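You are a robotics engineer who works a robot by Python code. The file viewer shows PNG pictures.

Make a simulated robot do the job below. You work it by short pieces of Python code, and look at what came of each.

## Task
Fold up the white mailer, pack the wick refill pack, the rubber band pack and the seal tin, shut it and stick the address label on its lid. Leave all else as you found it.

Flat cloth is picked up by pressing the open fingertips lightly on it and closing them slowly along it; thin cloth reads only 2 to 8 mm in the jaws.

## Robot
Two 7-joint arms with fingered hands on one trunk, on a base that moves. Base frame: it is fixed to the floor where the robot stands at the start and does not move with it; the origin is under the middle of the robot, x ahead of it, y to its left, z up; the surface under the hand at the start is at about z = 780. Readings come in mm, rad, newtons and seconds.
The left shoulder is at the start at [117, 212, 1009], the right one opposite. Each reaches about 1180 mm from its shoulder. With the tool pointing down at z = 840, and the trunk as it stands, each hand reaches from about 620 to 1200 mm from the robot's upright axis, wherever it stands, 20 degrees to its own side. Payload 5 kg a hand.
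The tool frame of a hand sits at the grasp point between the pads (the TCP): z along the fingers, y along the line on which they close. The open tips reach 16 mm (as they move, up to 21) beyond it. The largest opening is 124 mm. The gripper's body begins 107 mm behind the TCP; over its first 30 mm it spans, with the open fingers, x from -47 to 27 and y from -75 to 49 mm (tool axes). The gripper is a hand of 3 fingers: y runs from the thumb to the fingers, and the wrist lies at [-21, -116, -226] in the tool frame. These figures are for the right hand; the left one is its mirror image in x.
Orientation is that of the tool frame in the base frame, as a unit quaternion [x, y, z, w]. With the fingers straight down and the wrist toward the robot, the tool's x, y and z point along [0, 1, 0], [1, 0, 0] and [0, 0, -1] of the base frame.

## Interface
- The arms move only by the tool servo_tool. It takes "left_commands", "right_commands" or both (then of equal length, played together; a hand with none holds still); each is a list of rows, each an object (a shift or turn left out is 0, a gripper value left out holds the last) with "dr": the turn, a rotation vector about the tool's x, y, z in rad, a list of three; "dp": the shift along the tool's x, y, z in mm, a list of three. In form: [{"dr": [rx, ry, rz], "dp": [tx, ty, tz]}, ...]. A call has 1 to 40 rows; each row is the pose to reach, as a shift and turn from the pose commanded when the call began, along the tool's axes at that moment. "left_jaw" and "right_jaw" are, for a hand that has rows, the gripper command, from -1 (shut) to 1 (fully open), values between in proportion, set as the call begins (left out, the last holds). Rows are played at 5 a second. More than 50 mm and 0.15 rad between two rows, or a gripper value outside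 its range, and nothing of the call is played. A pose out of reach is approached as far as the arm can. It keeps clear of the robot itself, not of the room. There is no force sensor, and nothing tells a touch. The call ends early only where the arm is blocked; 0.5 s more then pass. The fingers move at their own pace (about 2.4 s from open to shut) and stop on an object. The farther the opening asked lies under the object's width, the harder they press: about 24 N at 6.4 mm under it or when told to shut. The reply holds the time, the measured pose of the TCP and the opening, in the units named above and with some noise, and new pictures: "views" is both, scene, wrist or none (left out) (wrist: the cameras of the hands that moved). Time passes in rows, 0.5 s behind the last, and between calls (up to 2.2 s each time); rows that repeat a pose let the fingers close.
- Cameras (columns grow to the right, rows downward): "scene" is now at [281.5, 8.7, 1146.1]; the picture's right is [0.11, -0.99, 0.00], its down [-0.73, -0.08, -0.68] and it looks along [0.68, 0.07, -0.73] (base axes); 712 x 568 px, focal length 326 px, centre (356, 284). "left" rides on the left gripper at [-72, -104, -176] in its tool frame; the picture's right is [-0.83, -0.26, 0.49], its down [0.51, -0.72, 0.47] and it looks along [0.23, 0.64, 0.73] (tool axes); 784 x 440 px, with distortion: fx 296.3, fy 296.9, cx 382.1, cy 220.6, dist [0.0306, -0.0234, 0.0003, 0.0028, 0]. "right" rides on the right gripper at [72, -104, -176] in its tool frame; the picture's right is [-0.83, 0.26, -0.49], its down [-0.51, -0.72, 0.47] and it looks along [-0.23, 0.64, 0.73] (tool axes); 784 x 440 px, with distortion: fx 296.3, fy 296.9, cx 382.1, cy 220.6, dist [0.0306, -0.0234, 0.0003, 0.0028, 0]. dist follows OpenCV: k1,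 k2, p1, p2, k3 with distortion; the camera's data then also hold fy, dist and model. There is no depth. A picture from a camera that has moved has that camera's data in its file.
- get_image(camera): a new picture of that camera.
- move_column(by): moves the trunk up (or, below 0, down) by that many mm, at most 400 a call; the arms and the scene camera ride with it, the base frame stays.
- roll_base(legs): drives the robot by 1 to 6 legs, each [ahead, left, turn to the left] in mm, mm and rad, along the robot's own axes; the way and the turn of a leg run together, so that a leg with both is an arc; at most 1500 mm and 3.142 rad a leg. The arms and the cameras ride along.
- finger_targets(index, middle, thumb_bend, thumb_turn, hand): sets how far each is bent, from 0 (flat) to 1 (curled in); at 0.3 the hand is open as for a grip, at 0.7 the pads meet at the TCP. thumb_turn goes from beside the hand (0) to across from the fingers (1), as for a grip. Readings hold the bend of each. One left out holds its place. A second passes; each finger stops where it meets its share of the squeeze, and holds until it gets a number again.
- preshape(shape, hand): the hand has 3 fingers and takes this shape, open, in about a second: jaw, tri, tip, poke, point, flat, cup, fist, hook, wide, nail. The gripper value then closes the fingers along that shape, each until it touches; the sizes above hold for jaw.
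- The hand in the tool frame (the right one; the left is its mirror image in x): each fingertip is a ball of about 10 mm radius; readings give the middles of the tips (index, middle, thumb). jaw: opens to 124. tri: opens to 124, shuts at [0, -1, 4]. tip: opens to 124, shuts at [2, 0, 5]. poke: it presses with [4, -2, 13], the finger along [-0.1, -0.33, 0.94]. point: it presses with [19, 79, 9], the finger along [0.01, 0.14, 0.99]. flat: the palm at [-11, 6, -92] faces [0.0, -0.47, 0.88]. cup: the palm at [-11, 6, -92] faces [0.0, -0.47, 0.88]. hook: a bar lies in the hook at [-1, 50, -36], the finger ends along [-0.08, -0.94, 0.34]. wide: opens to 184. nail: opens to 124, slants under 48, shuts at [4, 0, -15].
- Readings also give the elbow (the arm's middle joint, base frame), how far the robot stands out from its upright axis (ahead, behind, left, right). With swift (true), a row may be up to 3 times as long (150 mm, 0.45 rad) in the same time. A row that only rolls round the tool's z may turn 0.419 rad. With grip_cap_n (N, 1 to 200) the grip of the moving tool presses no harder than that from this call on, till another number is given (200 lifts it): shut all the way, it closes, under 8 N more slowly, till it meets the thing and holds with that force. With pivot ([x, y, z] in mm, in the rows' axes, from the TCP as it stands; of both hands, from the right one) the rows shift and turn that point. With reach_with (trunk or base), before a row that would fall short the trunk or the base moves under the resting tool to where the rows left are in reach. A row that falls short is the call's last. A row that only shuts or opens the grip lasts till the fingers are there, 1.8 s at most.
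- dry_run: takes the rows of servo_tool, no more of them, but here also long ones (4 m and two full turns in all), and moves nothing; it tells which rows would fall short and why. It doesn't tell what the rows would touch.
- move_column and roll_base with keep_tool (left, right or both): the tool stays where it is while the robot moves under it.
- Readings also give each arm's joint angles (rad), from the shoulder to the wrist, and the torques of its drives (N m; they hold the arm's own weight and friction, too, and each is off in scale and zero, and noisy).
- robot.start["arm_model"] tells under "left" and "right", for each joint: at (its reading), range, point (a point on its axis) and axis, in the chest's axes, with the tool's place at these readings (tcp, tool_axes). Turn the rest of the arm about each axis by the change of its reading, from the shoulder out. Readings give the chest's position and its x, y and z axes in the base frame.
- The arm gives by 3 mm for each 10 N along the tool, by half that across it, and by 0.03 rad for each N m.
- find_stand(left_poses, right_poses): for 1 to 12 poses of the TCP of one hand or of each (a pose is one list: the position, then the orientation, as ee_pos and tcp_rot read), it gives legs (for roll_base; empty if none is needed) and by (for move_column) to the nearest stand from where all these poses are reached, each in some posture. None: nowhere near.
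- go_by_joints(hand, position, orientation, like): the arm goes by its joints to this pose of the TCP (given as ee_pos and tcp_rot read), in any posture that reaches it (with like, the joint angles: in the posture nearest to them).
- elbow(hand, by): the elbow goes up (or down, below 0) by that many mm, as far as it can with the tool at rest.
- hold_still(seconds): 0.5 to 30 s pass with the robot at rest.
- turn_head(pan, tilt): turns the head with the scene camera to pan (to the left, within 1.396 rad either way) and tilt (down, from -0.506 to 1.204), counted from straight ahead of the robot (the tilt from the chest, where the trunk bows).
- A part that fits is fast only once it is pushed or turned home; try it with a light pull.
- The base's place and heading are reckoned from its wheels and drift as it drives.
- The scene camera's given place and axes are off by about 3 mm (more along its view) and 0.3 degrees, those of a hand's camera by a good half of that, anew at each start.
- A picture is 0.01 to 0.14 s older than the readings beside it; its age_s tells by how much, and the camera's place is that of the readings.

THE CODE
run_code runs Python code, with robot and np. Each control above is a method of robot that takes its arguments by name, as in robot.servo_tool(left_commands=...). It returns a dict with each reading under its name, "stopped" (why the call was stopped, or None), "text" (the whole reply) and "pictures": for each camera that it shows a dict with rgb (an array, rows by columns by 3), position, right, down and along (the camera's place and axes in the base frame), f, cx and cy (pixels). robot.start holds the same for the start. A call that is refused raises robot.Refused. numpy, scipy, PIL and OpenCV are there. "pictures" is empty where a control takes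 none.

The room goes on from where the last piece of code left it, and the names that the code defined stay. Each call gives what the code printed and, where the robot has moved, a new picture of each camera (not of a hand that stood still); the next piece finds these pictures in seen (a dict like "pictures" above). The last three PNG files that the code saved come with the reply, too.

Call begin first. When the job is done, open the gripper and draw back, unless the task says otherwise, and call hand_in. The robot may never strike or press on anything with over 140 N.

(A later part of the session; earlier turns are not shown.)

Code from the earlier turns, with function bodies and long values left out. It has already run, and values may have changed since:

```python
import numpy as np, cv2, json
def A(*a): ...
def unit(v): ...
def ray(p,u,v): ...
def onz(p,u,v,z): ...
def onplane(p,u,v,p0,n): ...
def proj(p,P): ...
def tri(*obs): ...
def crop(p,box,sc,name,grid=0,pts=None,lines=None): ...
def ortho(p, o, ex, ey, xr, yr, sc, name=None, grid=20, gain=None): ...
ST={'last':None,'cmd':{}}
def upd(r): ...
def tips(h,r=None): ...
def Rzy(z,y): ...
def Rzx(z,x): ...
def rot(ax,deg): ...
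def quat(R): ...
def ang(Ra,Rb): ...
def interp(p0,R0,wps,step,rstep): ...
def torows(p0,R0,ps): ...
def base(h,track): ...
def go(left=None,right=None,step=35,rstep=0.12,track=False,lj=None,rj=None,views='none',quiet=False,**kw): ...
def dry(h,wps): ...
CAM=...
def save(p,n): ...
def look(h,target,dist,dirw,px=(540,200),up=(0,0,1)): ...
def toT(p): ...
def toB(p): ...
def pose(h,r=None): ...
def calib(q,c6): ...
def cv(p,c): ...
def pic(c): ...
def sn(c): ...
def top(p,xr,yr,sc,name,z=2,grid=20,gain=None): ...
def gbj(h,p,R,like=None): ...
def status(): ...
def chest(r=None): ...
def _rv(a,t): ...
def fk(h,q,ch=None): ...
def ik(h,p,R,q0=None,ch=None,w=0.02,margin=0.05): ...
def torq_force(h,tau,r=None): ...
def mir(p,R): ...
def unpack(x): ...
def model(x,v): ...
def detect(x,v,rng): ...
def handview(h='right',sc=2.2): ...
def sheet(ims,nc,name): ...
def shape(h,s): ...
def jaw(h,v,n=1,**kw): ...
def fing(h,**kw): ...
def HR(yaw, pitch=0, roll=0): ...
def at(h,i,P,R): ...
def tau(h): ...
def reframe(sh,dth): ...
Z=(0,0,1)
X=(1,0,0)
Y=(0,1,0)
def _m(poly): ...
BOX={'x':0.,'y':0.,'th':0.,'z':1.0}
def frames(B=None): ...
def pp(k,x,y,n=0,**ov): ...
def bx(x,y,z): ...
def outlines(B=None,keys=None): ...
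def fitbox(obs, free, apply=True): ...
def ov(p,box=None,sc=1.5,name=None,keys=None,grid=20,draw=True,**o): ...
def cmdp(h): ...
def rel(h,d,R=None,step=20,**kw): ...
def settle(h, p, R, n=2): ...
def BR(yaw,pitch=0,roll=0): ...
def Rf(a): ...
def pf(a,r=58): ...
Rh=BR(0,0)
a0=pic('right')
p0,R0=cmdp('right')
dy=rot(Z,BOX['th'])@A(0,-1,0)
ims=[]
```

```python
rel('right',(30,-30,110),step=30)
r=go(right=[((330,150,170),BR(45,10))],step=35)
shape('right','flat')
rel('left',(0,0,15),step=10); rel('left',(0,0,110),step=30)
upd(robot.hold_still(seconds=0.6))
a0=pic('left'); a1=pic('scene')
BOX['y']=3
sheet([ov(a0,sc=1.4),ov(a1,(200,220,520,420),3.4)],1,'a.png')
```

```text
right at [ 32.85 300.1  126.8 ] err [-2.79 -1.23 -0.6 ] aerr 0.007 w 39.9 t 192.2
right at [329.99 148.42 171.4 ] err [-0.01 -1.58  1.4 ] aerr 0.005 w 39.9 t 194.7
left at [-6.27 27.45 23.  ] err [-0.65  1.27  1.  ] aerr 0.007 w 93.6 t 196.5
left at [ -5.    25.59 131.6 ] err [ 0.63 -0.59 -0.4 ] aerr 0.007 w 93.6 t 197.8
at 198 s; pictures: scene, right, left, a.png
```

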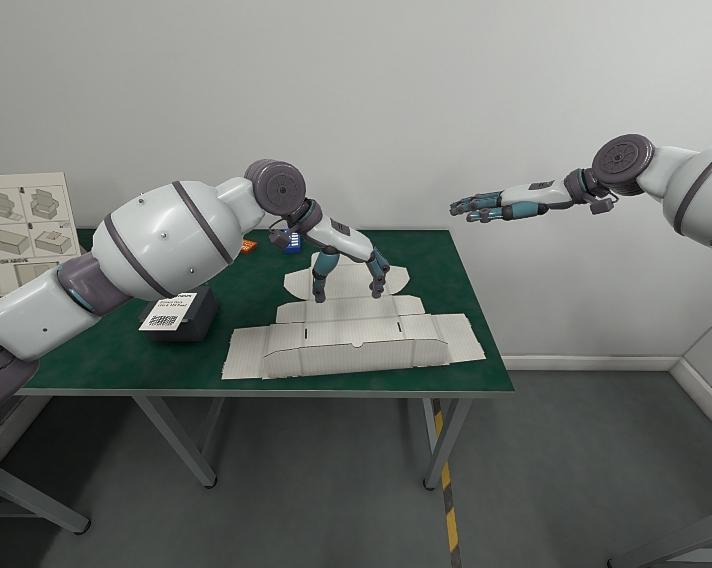

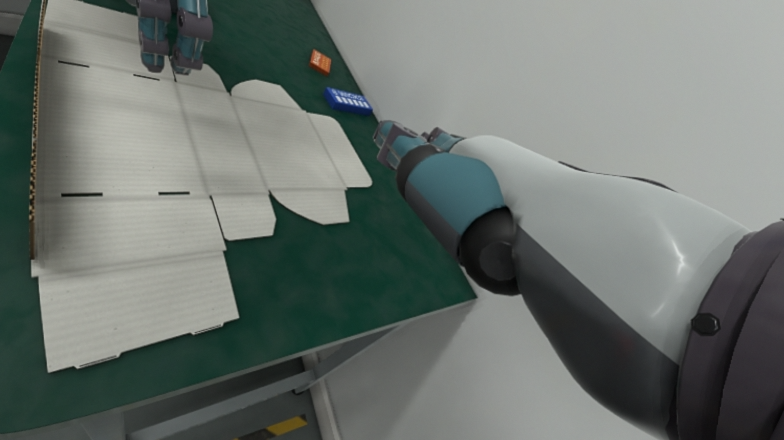

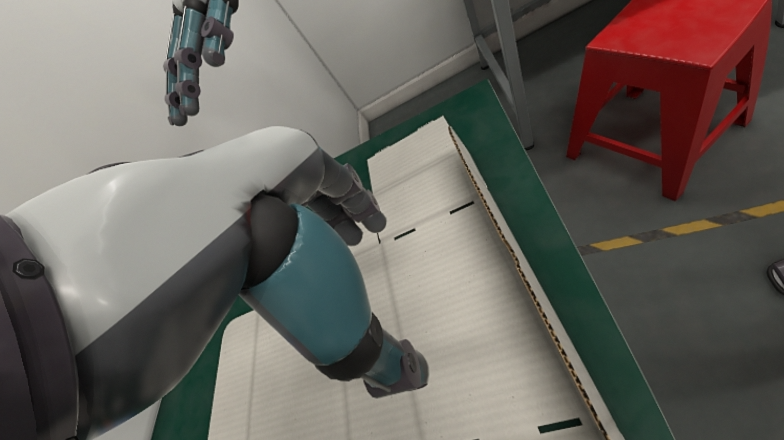

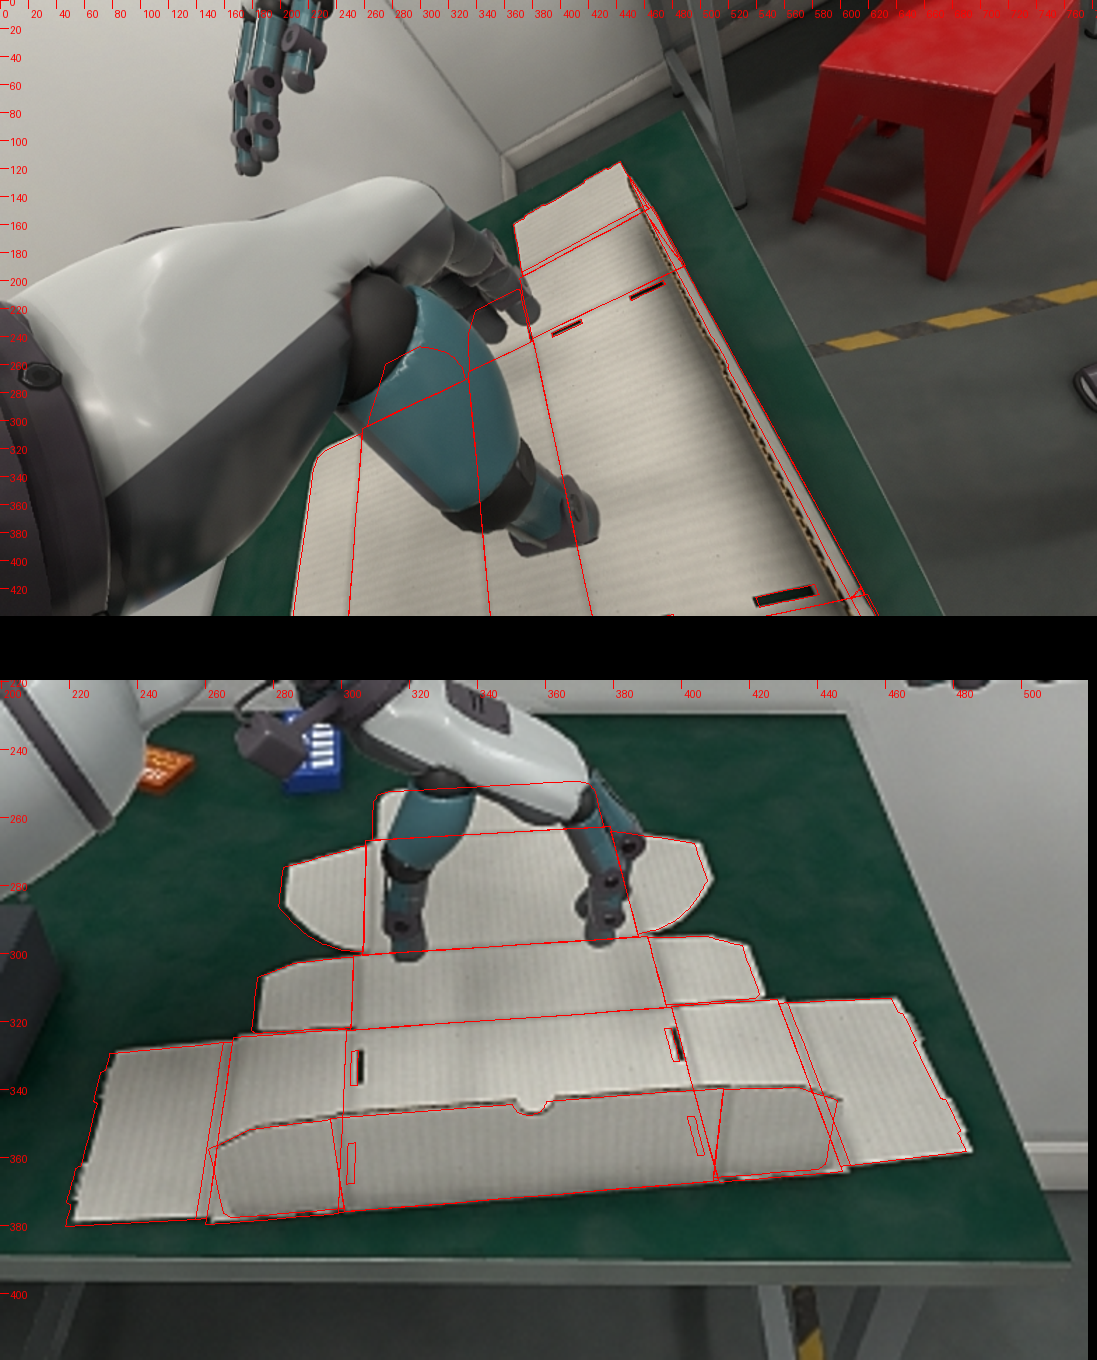

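```python
Rp=BR(0,-7); pP=pp('F',-10,-75-35,0)
def tipup(lift,deg,back=0):
    h=bx(0,-75,0); Rr=rot(rot(Z,BOX['th'])@A(X),deg)
    return h+Rr@(pP-h)+A(0,back,lift),Rr@Rp
print(dry('left',[(pP+A(0,0,100),Rp),(pP,Rp),tipup(30,10),tipup(50,20),tipup(50,28)]))
Ru=BR(62,22)
w=[at('right',1,bx(260,110,60),Ru),at('right',1,bx(215,150,18),Ru),at('right',1,bx(70,190,16),Ru)]
print(dry('right',w))
for p,R in w:
    q,e1,e2=ik('right',p,R); print(q,round(e1,1),fk('right',q)[2][[3,5]].round(0).tolist())
```

```text
every row is in reach
left fingertips at the last pose, as now bent (base frame): [[544.0, -178.0, 883.0], [550.0, -156.0, 884.0], [443.0, -142.0, 843.0]]
every row is in reach
right fingertips at the last pose, as now bent (base frame): [[708.0, -297.0, 802.0], [740.0, -309.0, 801.0], [643.0, -314.0, 810.0]]
[ 1.56  1.04 -1.33  1.31  2.46 -0.87 -1.49] 0.0 [[615.0, -385.0, 284.0], [536.0, 31.0, 154.0]]
[ 1.52  0.9  -1.29  1.2   2.41 -0.85 -1.49] 0.0 [[574.0, -347.0, 248.0], [487.0, 66.0, 112.0]]
[ 1.56  0.74 -1.34  1.26  2.26 -0.68 -1.29] 0.0 [[517.0, -296.0, 232.0], [338.0, 91.0, 110.0]]
at 198 s; pictures: scene
```

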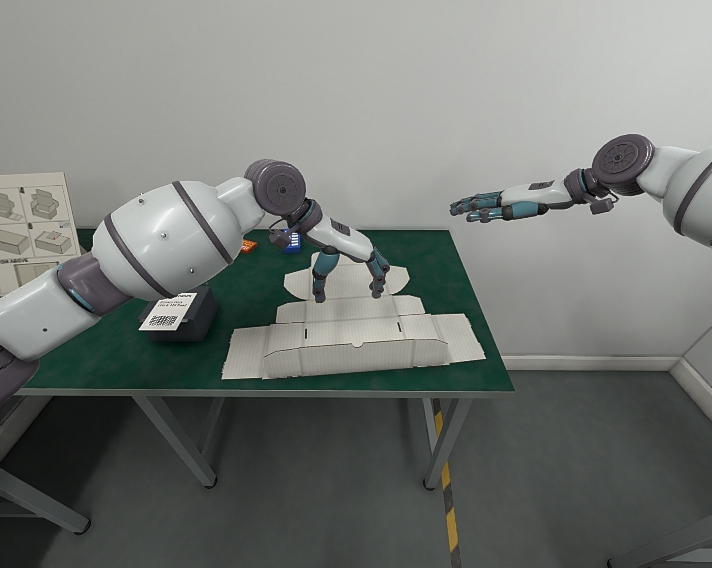

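```python
r=go(left=[(pP+A(0,10,100),Rp)],right=[at('right',1,bx(270,115,70),Ru)],lj=-0.3,step=30)
go(left=[(pP,Rp)],step=20); settle('left',pP,Rp)
jaw('left',-1,6,grip_cap_n=15); print(ST['last']['left_gripper_width'],ST['last']['left_fingertips'])
go(left=[tipup(25,8),tipup(50,18)],track=True,step=8,rstep=0.05)
upd(robot.hold_still(seconds=0.6))
```

```text
left at [  0.8  -57.26 136.5 ] err [-0.55  1.13  0.76] aerr 0.007 w 44.3 t 202.1
right at [359.79  90.3   -1.  ] err [0.51 1.16 0.25] aerr 0.007 w 118.9 t 202.1
left at [  0.51 -69.63  35.7 ] err [-0.84 -1.24 -0.04] aerr 0.004 w 44.3 t 203.9
1.3 [[-8.3, 7.4, 5.6], [14.6, 7.5, 4.1], [0.3, -10.8, 3.2]]
left at [  2.38 -79.    85.6 ] err [-0.15  0.59  0.29] aerr 0.005 w 1.0 t 210.3
at 211 s; pictures: scene, right, left
```

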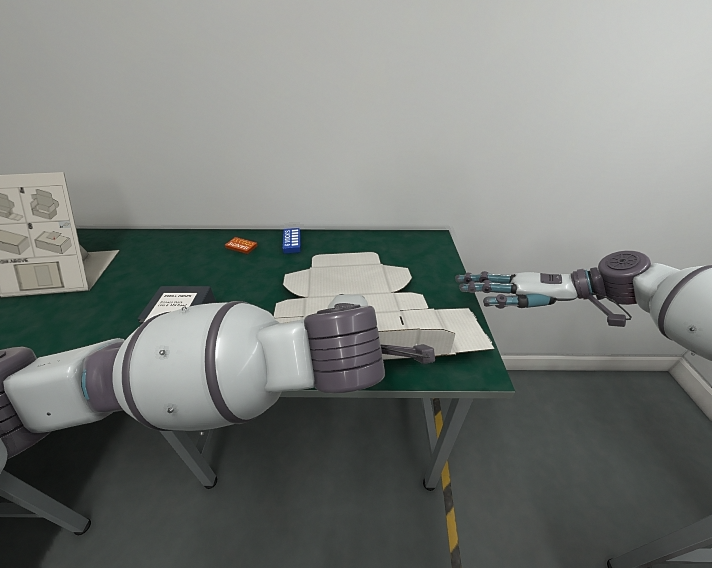

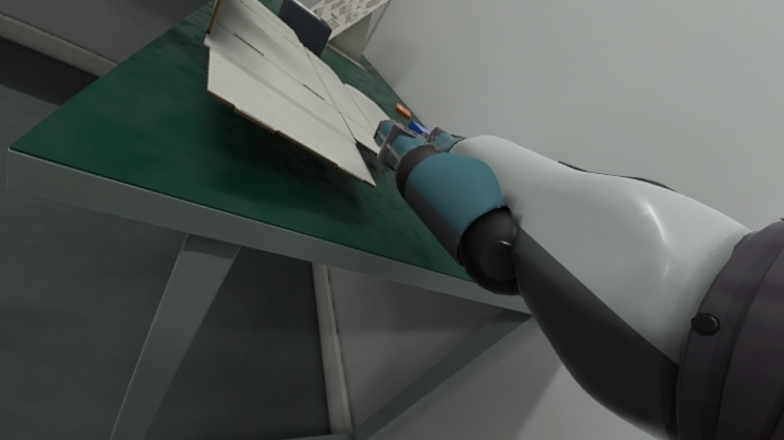

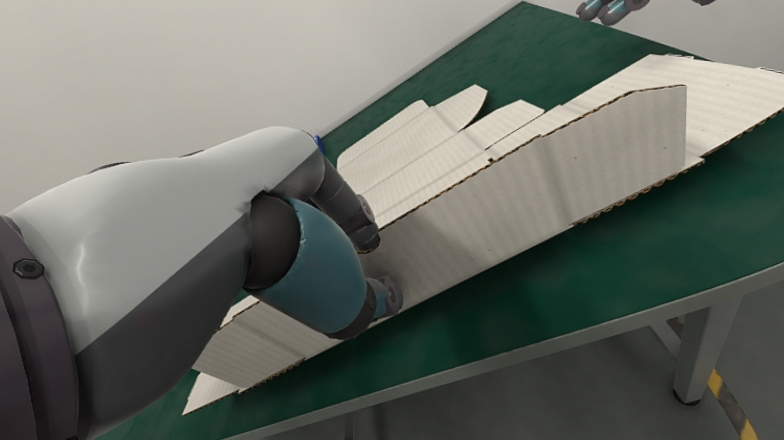

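```python
p,R=tipup(165,0,22); go(left=[(p,R)],track=True,step=12,rstep=0.05)
upd(robot.hold_still(seconds=0.6))
a0=pic('right'); a1=pic('scene'); a2=pic('left')
sheet([ov(a0,(150,0,550,250),2.5,draw=False),ov(a1,(250,200,520,380),3.7,draw=False)],1,'a.png')
```

```text
left at [ -0.09 -47.94 200.7 ] err [-1.44 -1.54 -0.04] aerr 0.005 w 1.1 t 213.6
at 214 s; pictures: scene, left, a.png
```

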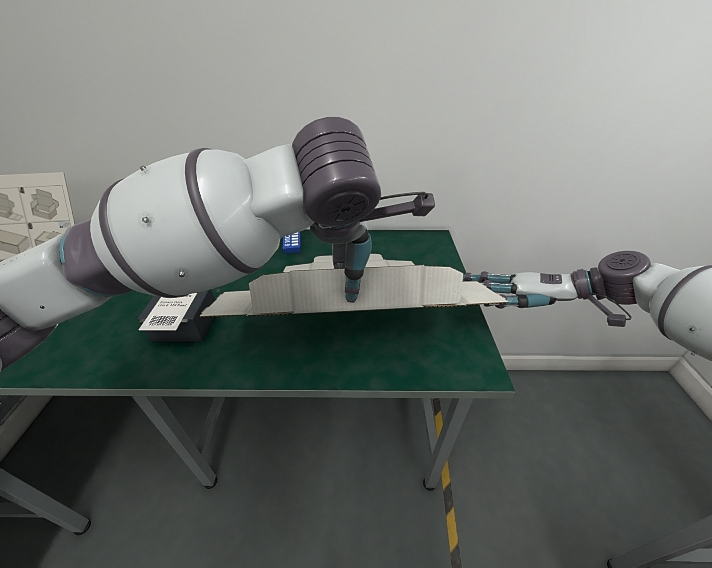

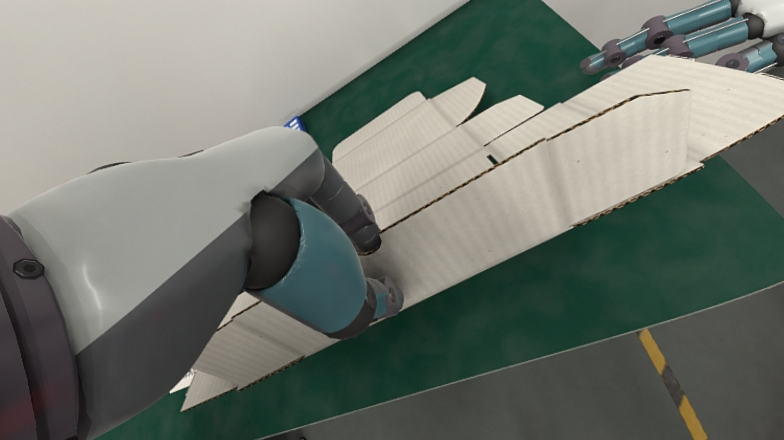

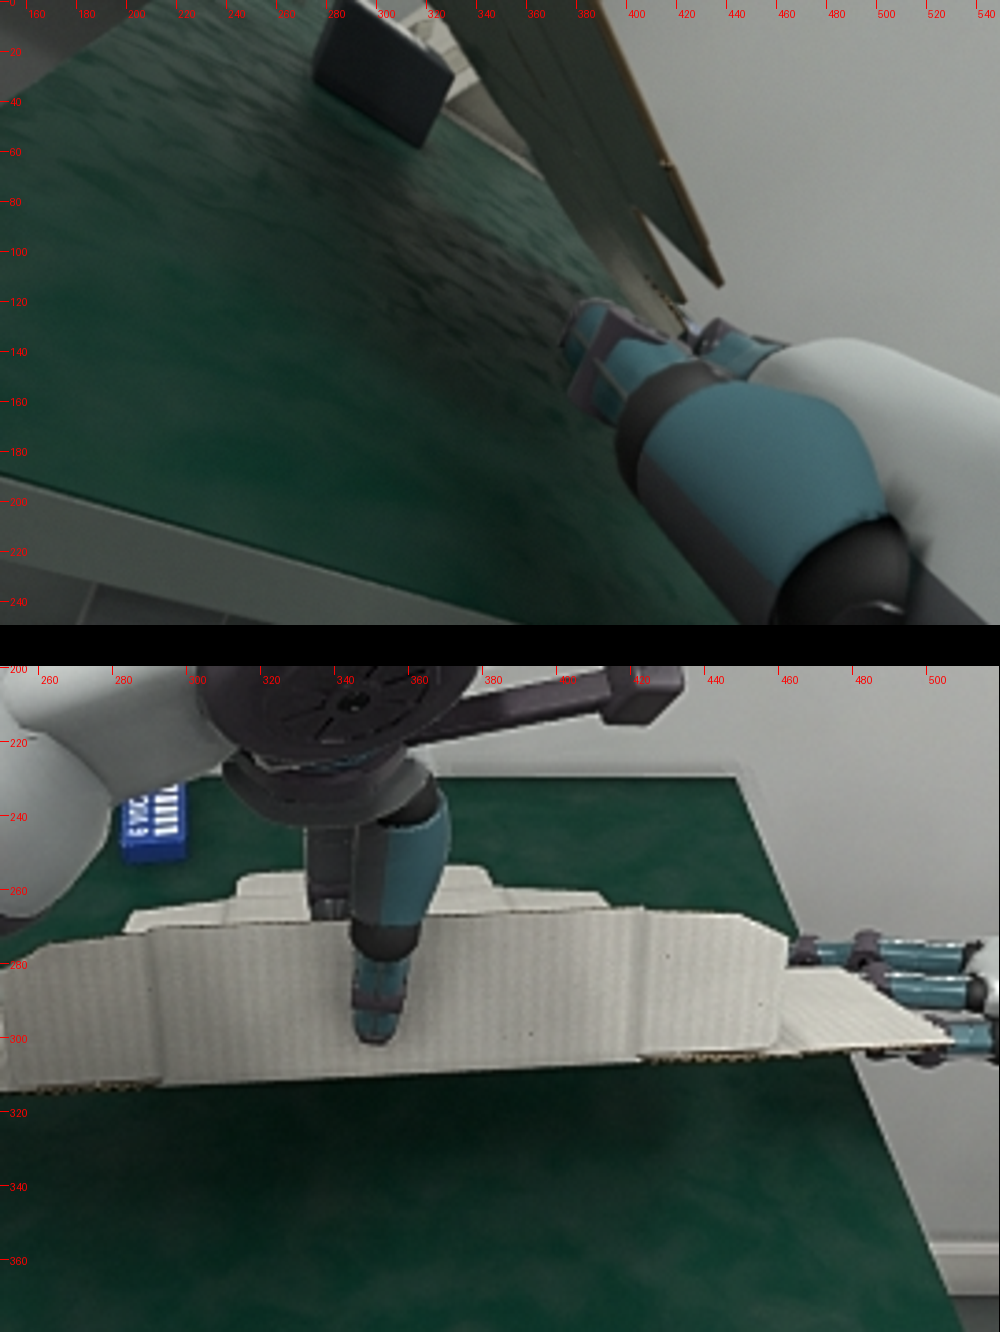

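```python
print(tri((a2,650,55),(a0,437,114)), tri((a2,543,108),(a0,423,120)))
Ru=BR(78,24)
w=[at('right',1,bx(260,140,20),Ru),at('right',1,bx(200,140,17),Ru),at('right',1,bx(70,150,17),Ru),at('right',1,bx(60,195,18),Ru)]
print(dry('right',w))
for p,R in w:
    q,e1,e2=ik('right',p,R); print(q,round(e1,1),fk('right',q)[2][[3,5]].round(0).tolist(), p+R@CAM['right'][0])
```

```text
(array([280.73,  94.76, 107.02]), [0.5, 0.5]) (array([197.86, 129.35,  81.19]), [9.3, 9.3])
every row is in reach
right fingertips at the last pose, as now bent (base frame): [[711.0, -298.0, 801.0], [745.0, -300.0, 801.0], [654.0, -332.0, 807.0]]
[ 1.63  0.7  -1.35  0.66  2.51 -1.37 -1.83] 0.0 [[501.0, -272.0, 250.0], [555.0, 143.0, 104.0]] [514.06  53.65  63.34]
[ 1.61  0.72 -1.35  0.85  2.5  -1.23 -1.75] 0.0 [[510.0, -281.0, 246.0], [495.0, 137.0, 101.0]] [454.39  47.38  60.34]
[ 1.61  0.67 -1.39  1.05  2.46 -1.01 -1.61] 0.0 [[490.0, -269.0, 238.0], [365.0, 133.0, 101.0]] [324.06  43.73  60.34]
[ 1.65  0.54 -1.39  0.83  2.46 -1.09 -1.65] 0.0 [[438.0, -235.0, 238.0], [350.0, 177.0, 102.0]] [309.41  87.44  61.34]
at 214 s; pictures: scene
```

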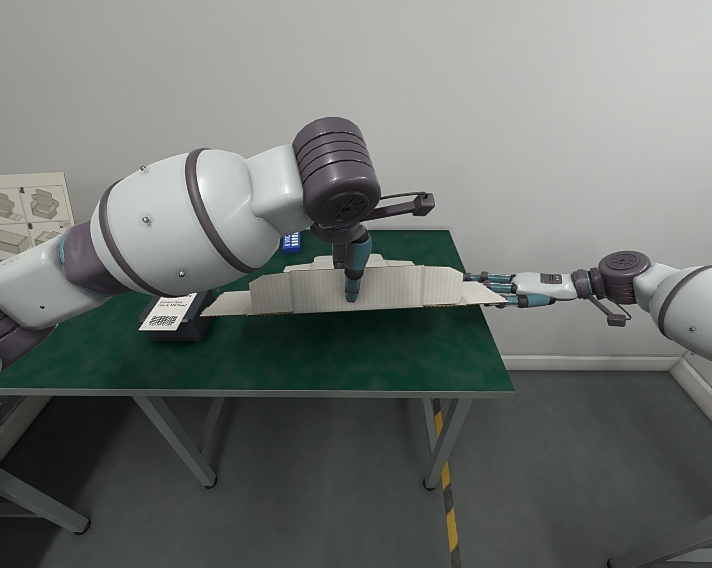

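```python
w=[at('right',1,bx(290,160,40),Ru),at('right',1,bx(230,160,19),Ru),at('right',1,bx(70,170,19),Ru),at('right',1,bx(60,200,20),Ru)]
go(right=w,step=15)
print(tau('right'))
a0=pic('right'); a2=pic('left')
go(left=[tipup(60,0,8),tipup(10,0,0)],track=True,step=10); go(left=[tipup(1,0,0)],track=True,step=4)
sheet([ov(a0,sc=1,draw=False),ov(a2,sc=1,draw=False)],1,'a.png')
```

```text
right at [151.99 178.96 -56.4 ] err [ 1.26 -2.47 -1.25] aerr 0.005 w 118.9 t 219.6
[41.56  7.55 11.29  6.7   2.19 -0.06  0.56]
left at [ -0.67 -68.27  46.9 ] err [-2.02  0.12  1.16] aerr 0.007 w 0.8 t 223.5
left at [  0.8  -66.83  38.3 ] err [-0.54  1.57  1.56] aerr 0.006 w 0.8 t 224.4
at 224 s; pictures: scene, right, left, a.png
```

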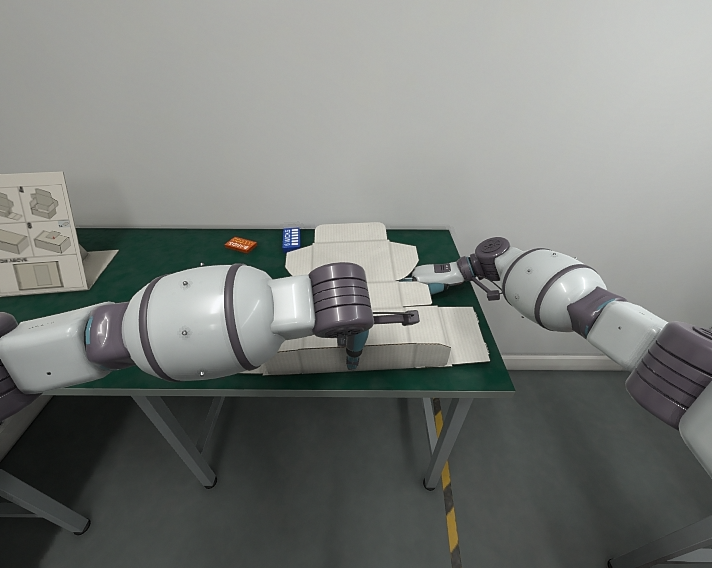

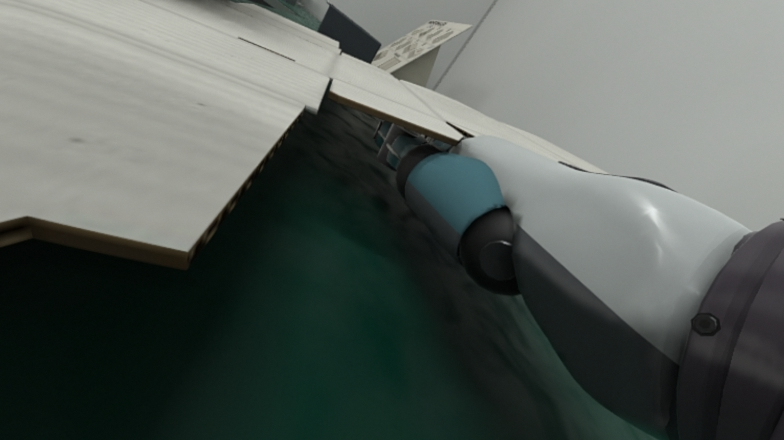

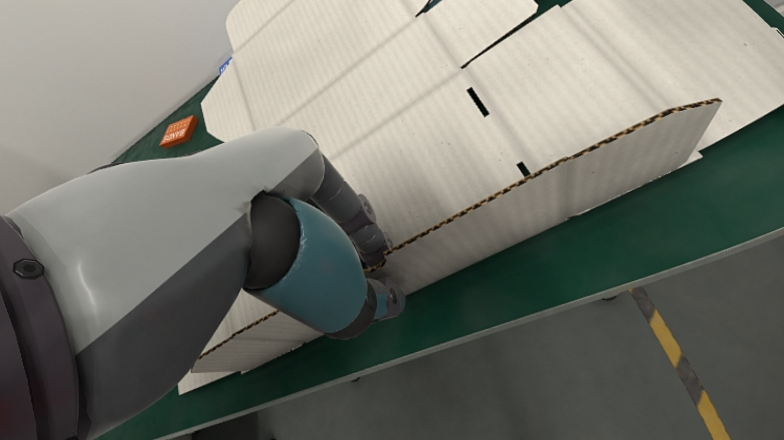

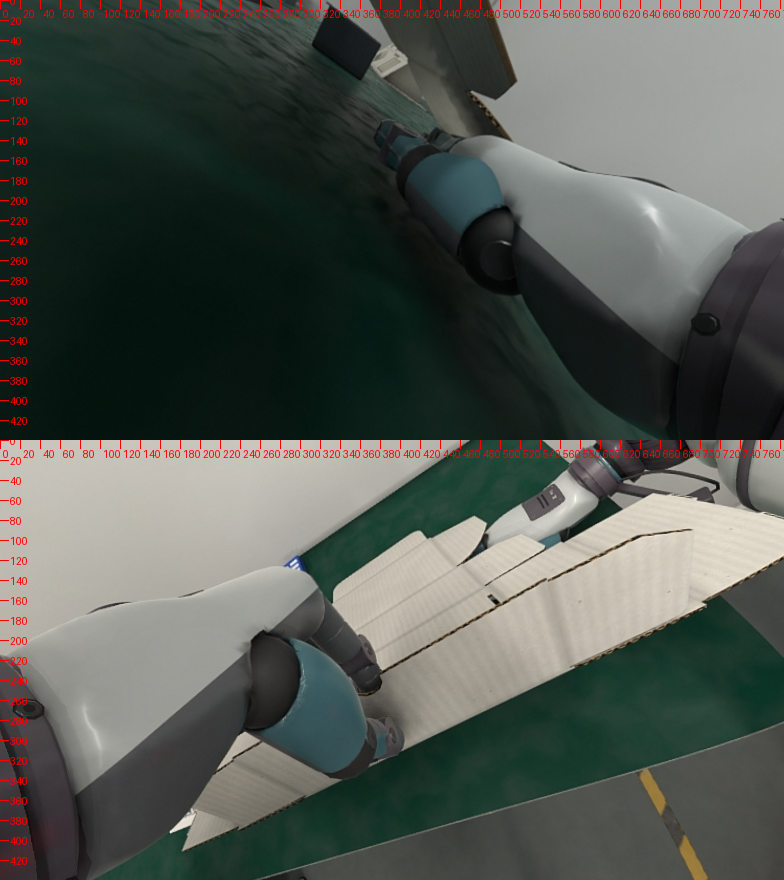

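```python
jaw('left',-0.2,5,grip_cap_n=200)
rel('left',(0,5,110),step=25)
RL=BR(-84,-1)
go(left=[(bx(-10,-10,140),RL)],lj=0.5,step=30)
upd(robot.hold_still(seconds=0.6))
a0=pic('left'); a1=pic('scene')
sheet([ov(a0,sc=1.4,keys=['base','F']),ov(a1,(200,200,520,400),3.4,keys=['base','F'])],1,'a.png')
```

```text
left at [ -0.63 -63.2  147.5 ] err [-1.98  0.19  0.76] aerr 0.006 w 48.4 t 228.5
left at [ -4.76  -8.29 140.8 ] err [ 0.24 -0.29  0.8 ] aerr 0.004 w 91.7 t 231.6
at 232 s; pictures: scene, right, left, a.png
```

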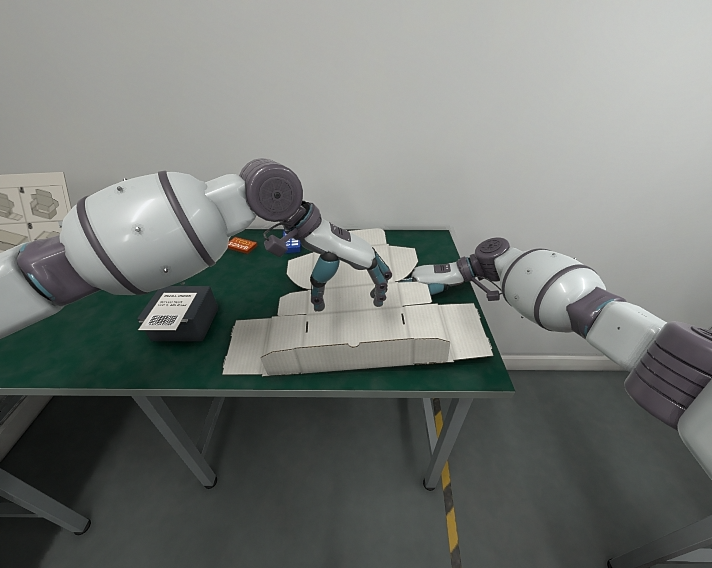

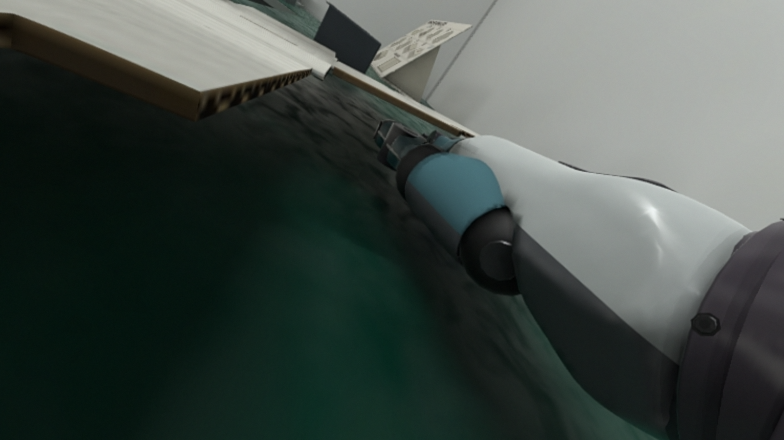

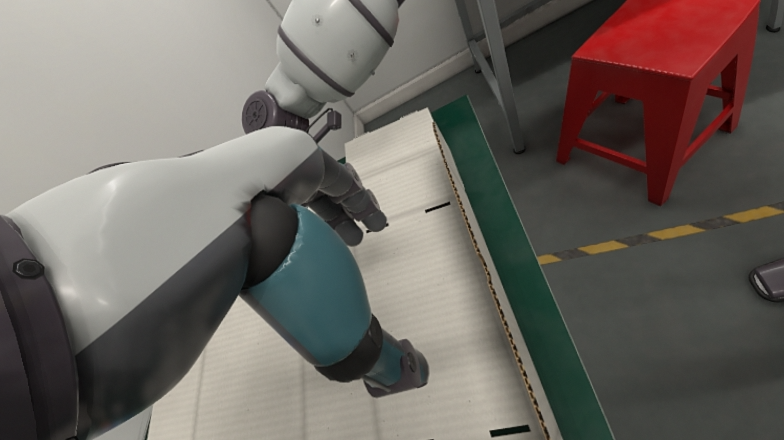

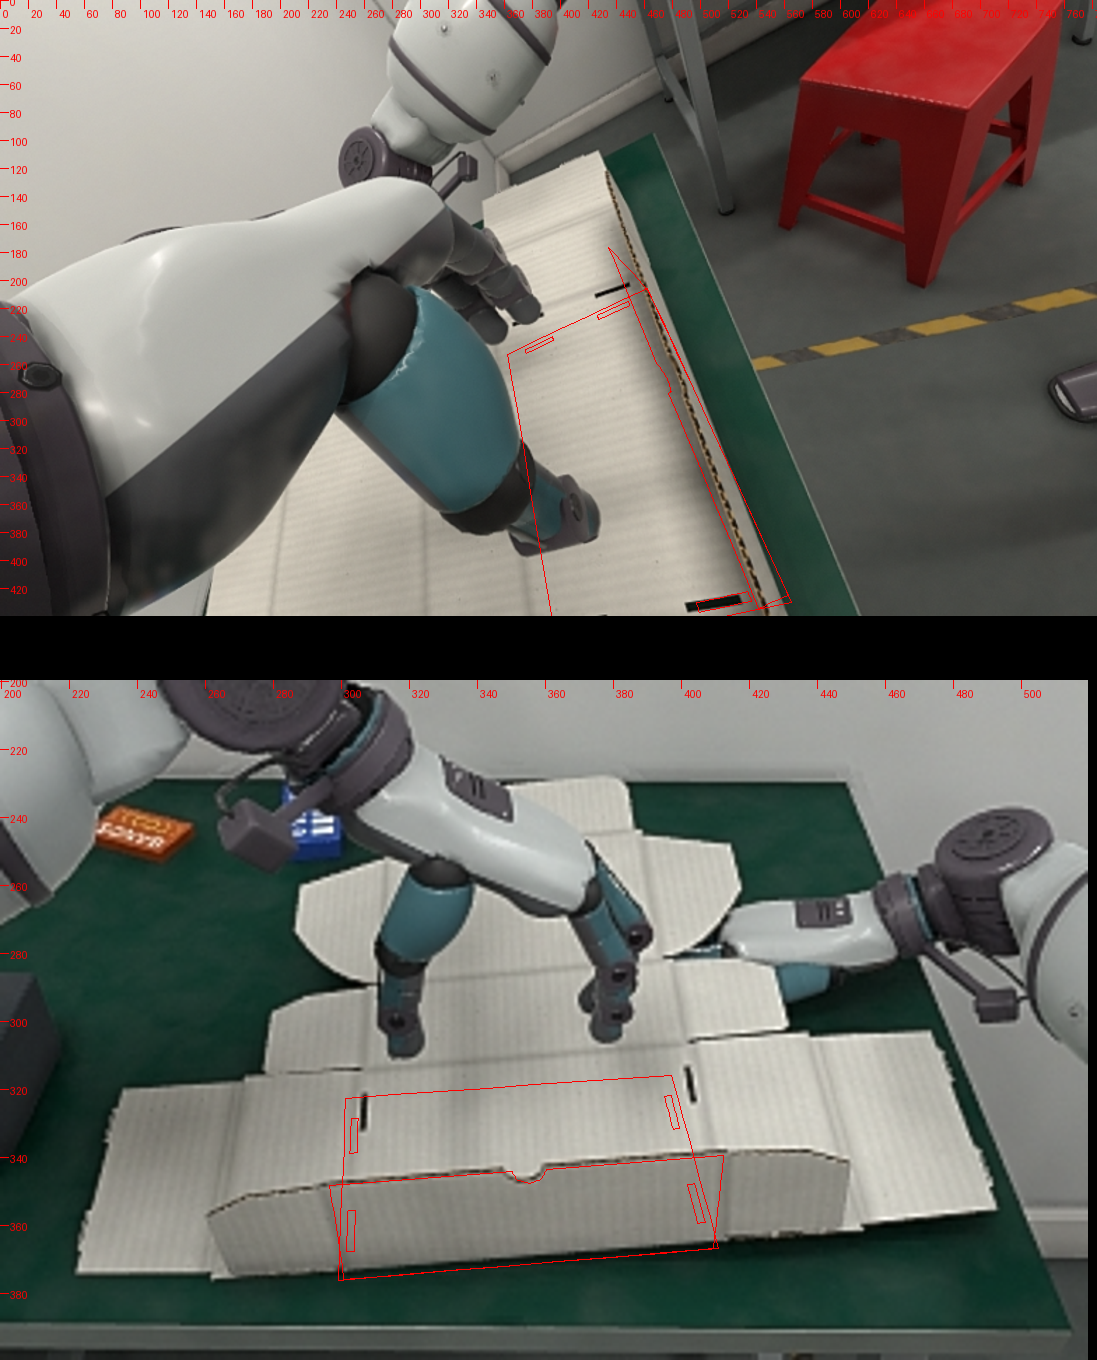

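```python
BOX.update(x=6,y=8)
p=bx(-10,-12,55); go(left=[(p,RL)],step=20); settle('left',p,RL)
go(left=[(bx(-10,-12,18),RL,6),(bx(-10,-12,8),RL,3)],track=True); print(tips('left'),tau('left'))
a0=pic('left'); a1=pic('scene')
sheet([ov(a0,sc=1.4,B=22),ov(a1,(200,200,520,400),3.4,B=22)],1,'a.png')
```

```text
left at [-2.12 -3.8  53.2 ] err [ 0.57  1.17 -1.8 ] aerr 0.003 w 91.8 t 233.6
left at [-2.62 -4.43 16.2 ] err [0.07 0.55 8.2 ] aerr 0.021 w 92.1 t 237.8
[[ 53.5   -1.56  10.48]
 [ 48.49  22.72  11.23]
 [-58.33 -16.02  13.44]] [30.66  4.43 10.45  3.79  0.2  -0.97  0.28]
at 238 s; pictures: scene, right, left, a.png
```

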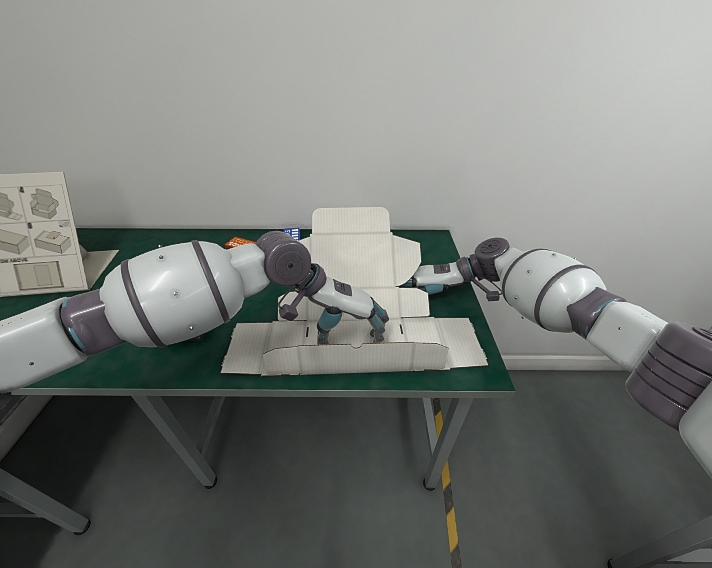

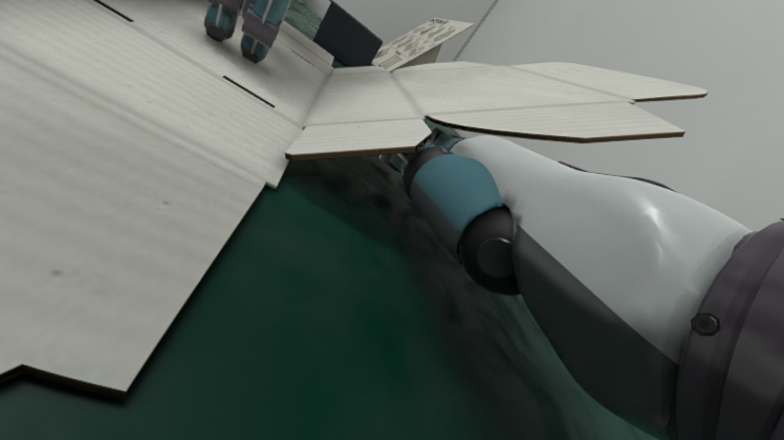

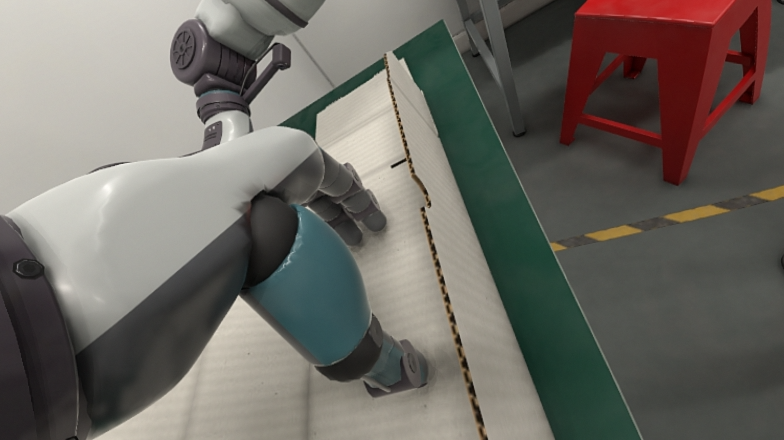

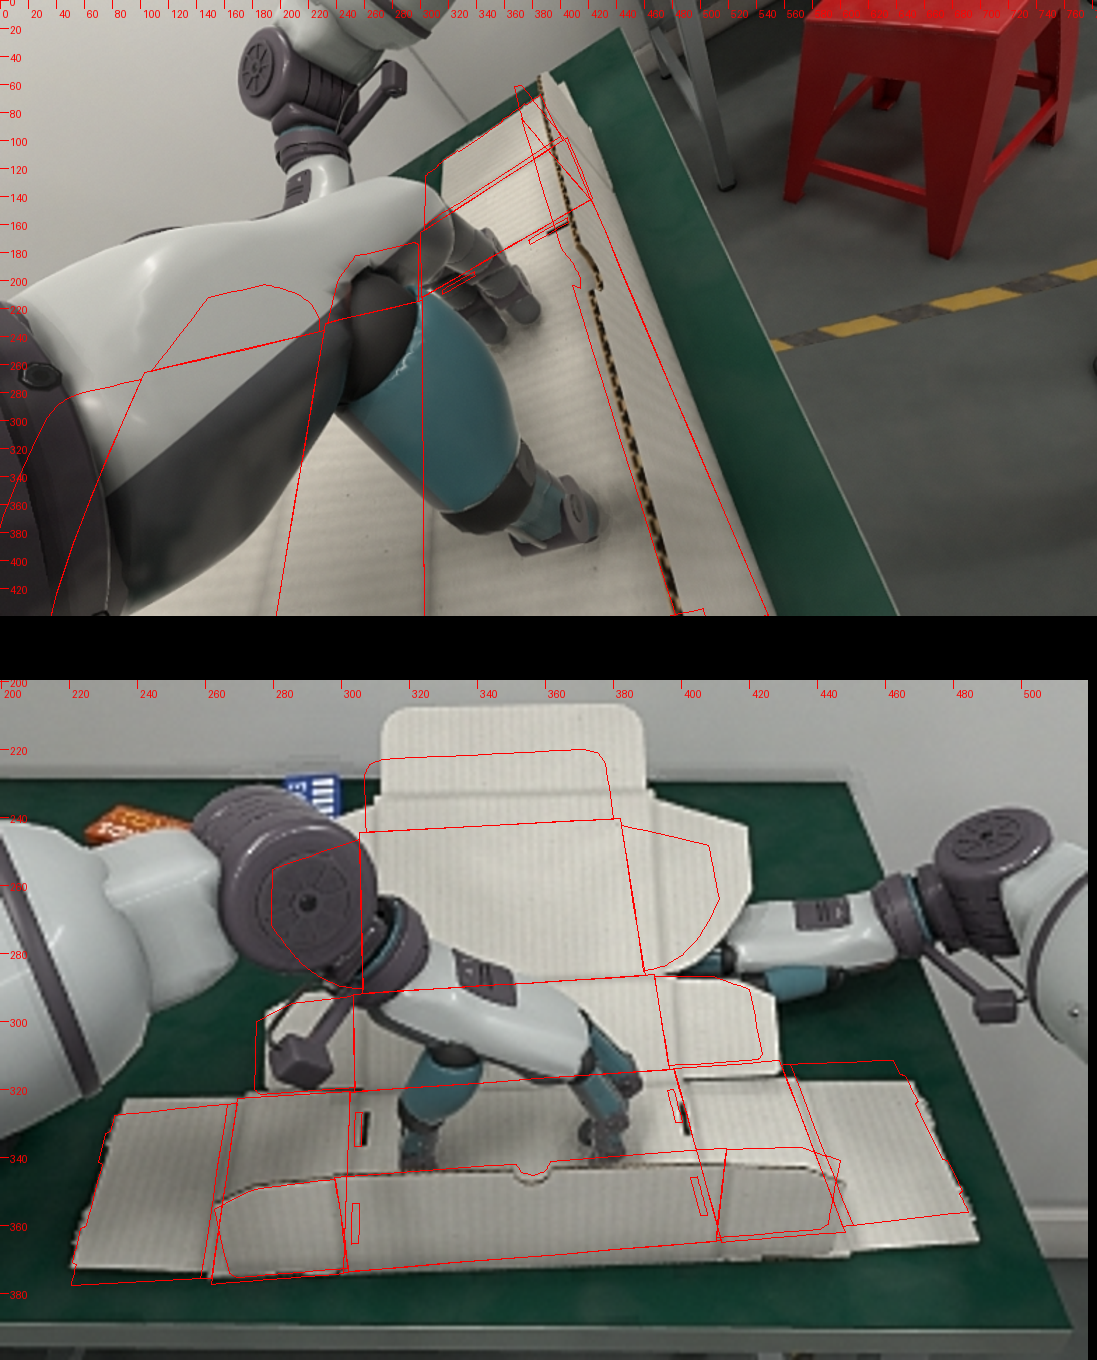

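```python
def cp(x,y,box,sc,oy=0,ox=0): return ((x-ox)/sc+box[0]-.5,(y-oy)/sc+box[1]-.5)
c=lambda x,y:cp(x,y,(200,200),3.4,680)
BOX.update(B=35,lid=-5)
fitbox([(a1,'iL',-277.6,-68.7,*c(73,1268)),(a1,'iL',-277.6,68.7,*c(125,1100)),(a1,'iR',277.6,-68.7,*c(980,1241)),(a1,'iR',277.6,68.7,*c(915,1082)),(a1,'tuck',0,370.5,*c(513,704)),(a1,'lid',106,297.5,*c(652,790)),(a1,'B',113,152.5,*c(677,975)),(a0,'F',-10,-152,422,209)],['x','y','th','B','lid','F'])
print((tips('right')-bx(0,0,0))@rot(Z,BOX['th']))
def RB(a,off=15,yawx=0):
    # flat hand behind the back wall: fingers to the left, palm toward the wall
    return rot(rot(Z,BOX['th'])@A(X),a)@BR(90,38-off)
for a,roll in((35,0),(60,-30),(90,-60),(110,-70),(130,-70)):
    R=rot(rot(Z,BOX['th'])@A(X),roll)@BR(90,22)
    p,R=at('right',0,pp('B',40,75+62,-11.5,B=a),R)
    q,e1,e2=ik('right',p,R); print(a,q,round(e1,1),fk('right',q)[2][[3,5]].round(0).tolist(), p+R@CAM['right'][0], (p+A(ST['last']['right_fingertips'])@R.T).round(0).tolist())
```

```text
{'x': 5.0, 'y': 2.6, 'th': 1.9, 'B': 46.2, 'lid': -12.3, 'F': 96.1} res [-1.8 -0.6 -0.2 -0.1 -1.8  1.3 -1.6  0.8 -0.1  0.2  0.8 -0.1 -0.5 -0.2 -0.7 -1.4]
[[ 55.53 169.03  18.53]
 [ 46.25 201.65  17.72]
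 [106.68 125.03  23.95]]
35 [ 1.63  0.53 -1.28  0.87  2.31 -1.21 -1.62] 0.0 [[431.0, -234.0, 230.0], [330.0, 183.0, 120.0]] [303.36  89.12  78.81] [[41.0, 136.0, 27.0], [26.0, 167.0, 26.0], [98.0, 102.0, 34.0]]
60 [ 1.68  0.44 -1.34  0.68  2.4  -1.53 -1.26] 0.0 [[392.0, -211.0, 238.0], [329.0, 208.0, 111.0]] [302.8  106.   121.59] [[41.0, 120.0, 49.0], [27.0, 146.0, 32.0], [99.0, 94.0, 73.0]]
90 [ 1.65  0.43 -1.37  0.64  2.54 -1.76 -0.85] 0.0 [[385.0, -215.0, 225.0], [329.0, 199.0, 77.0]] [302.47 115.87 137.16] [[42.0, 90.0, 63.0], [28.0, 104.0, 35.0], [99.0, 80.0, 98.0]]
110 [ 1.62  0.48 -1.4   0.74  2.63 -1.76 -0.7 ] 0.0 [[408.0, -228.0, 217.0], [330.0, 178.0, 60.0]] [302.78 106.6  133.3 ] [[43.0, 68.0, 63.0], [29.0, 77.0, 34.0], [100.0, 64.0, 100.0]]
130 [ 1.6   0.53 -1.42  0.85  2.64 -1.71 -0.69] 0.0 [[432.0, -242.0, 215.0], [331.0, 158.0, 52.0]] [303.46  85.96 125.99] [[44.0, 48.0, 56.0], [30.0, 57.0, 26.0], [100.0, 44.0, 92.0]]
at 238 s; pictures: none, as the robot has not moved
```

```python
def aim(h,az,slope,roll,d=(0,0.63,0.78)):
    # d: tool direction that points along azimuth az (from box +Y, left +), sloping down; roll 0 = palm down, + = thumb up
    dW=rot(Z,az+BOX['th'])@rot(X,-slope)@A(Y); d=unit(d)
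    n=unit(np.cross(X,d))   # palm side in the tool
    if n[2]<0: n=-n
    nW=rot(Z,az+BOX['th'])@rot(X,-slope)@A(0,0,-1)
    nW=rot(dW,roll*(1 if h=='right' else -1))@nW
    return Rzy(dW,nW)@Rzy(d,n).T
def chk(h,w):
    q=None
    for ww in w:
        p,R=ww[:2]; q,e1,e2=ik(h,p,R,q0=q); pts=fk(h,q)[2]
        print(q,'e',round(e1,1),round(e2,2),'elb',pts[3].round(0),'wr',pts[5].round(0),'cam',(p+R@CAM[h][0]).round(0),'tips',(p+A(ST['last'][h+'_fingertips'])@R.T).round(0).tolist())
    print(dry(h,w).split('\n')[0])
w=[at('right',0,pp('B',45,75+62,-13,B=a),aim('right',az,sl,ro,d=(0,.77,.64))) for a,az,sl,ro in((48,90,16,35),(62,94,15,55),(80,98,14,75))]
chk('right',w)
```

```text
[ 1.63  0.56 -1.35  0.89  2.43 -1.33 -1.09] e 0.0 0.0 elb [ 444. -241.  231.] wr [344. 171. 102.] cam [300.  75. 118.] tips [[46.0, 130.0, 38.0], [36.0, 157.0, 20.0], [98.0, 96.0, 66.0]]
[ 1.65  0.56 -1.39  0.87  2.52 -1.45 -0.81] e 0.0 0.0 elb [ 443. -238.  235.] wr [345. 172.  99.] cam [299.  89. 145.] tips [[46.0, 120.0, 50.0], [37.0, 139.0, 23.0], [97.0, 95.0, 87.0]]
[ 1.66  0.58 -1.43  0.91  2.61 -1.54 -0.51] e 0.0 0.0 elb [ 452. -241.  240.] wr [345. 165.  98.] cam [296. 102. 168.] tips [[47.0, 103.0, 60.0], [39.0, 112.0, 28.0], [96.0, 91.0, 105.0]]
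every row is in reach
at 238 s; pictures: scene
```

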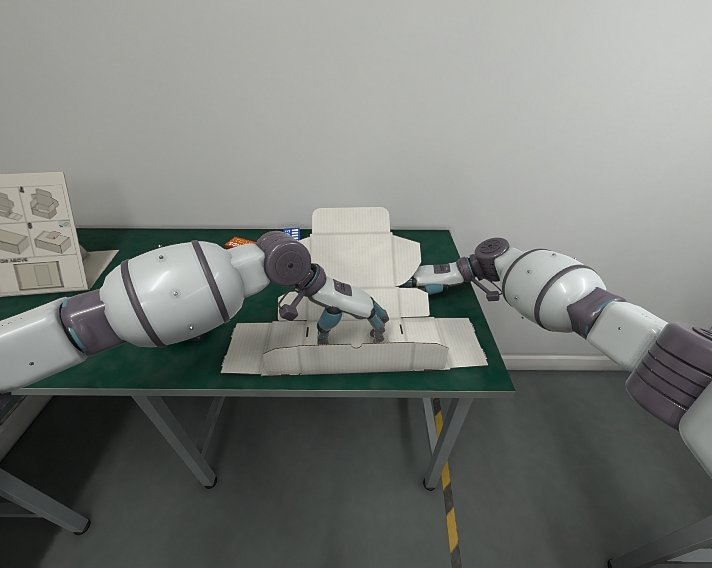

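```python
w=[(p+A(-10,d,3),R) for (p,R),d in zip(w,(22,16,12))]
go(right=w,step=8,rstep=0.08)
print(tau('right'),tips('right'))
a0=pic('right'); a1=pic('scene')
sheet([ov(a0,sc=1.4,B=82,lid=0),ov(a1,(200,150,520,400),3.4,B=82,lid=0)],1,'a.png')
```

```text
right at [130.52  39.03  44.  ] err [-0.53  0.95  3.89] aerr 0.015 w 119.1 t 243.4
[41.09  6.26 10.97  6.27  2.3  -0.77 -0.03] [[ 36.81 116.1   67.41]
 [ 28.66 125.54  35.86]
 [ 87.09 105.58 112.93]]
at 244 s; pictures: scene, right, a.png
```

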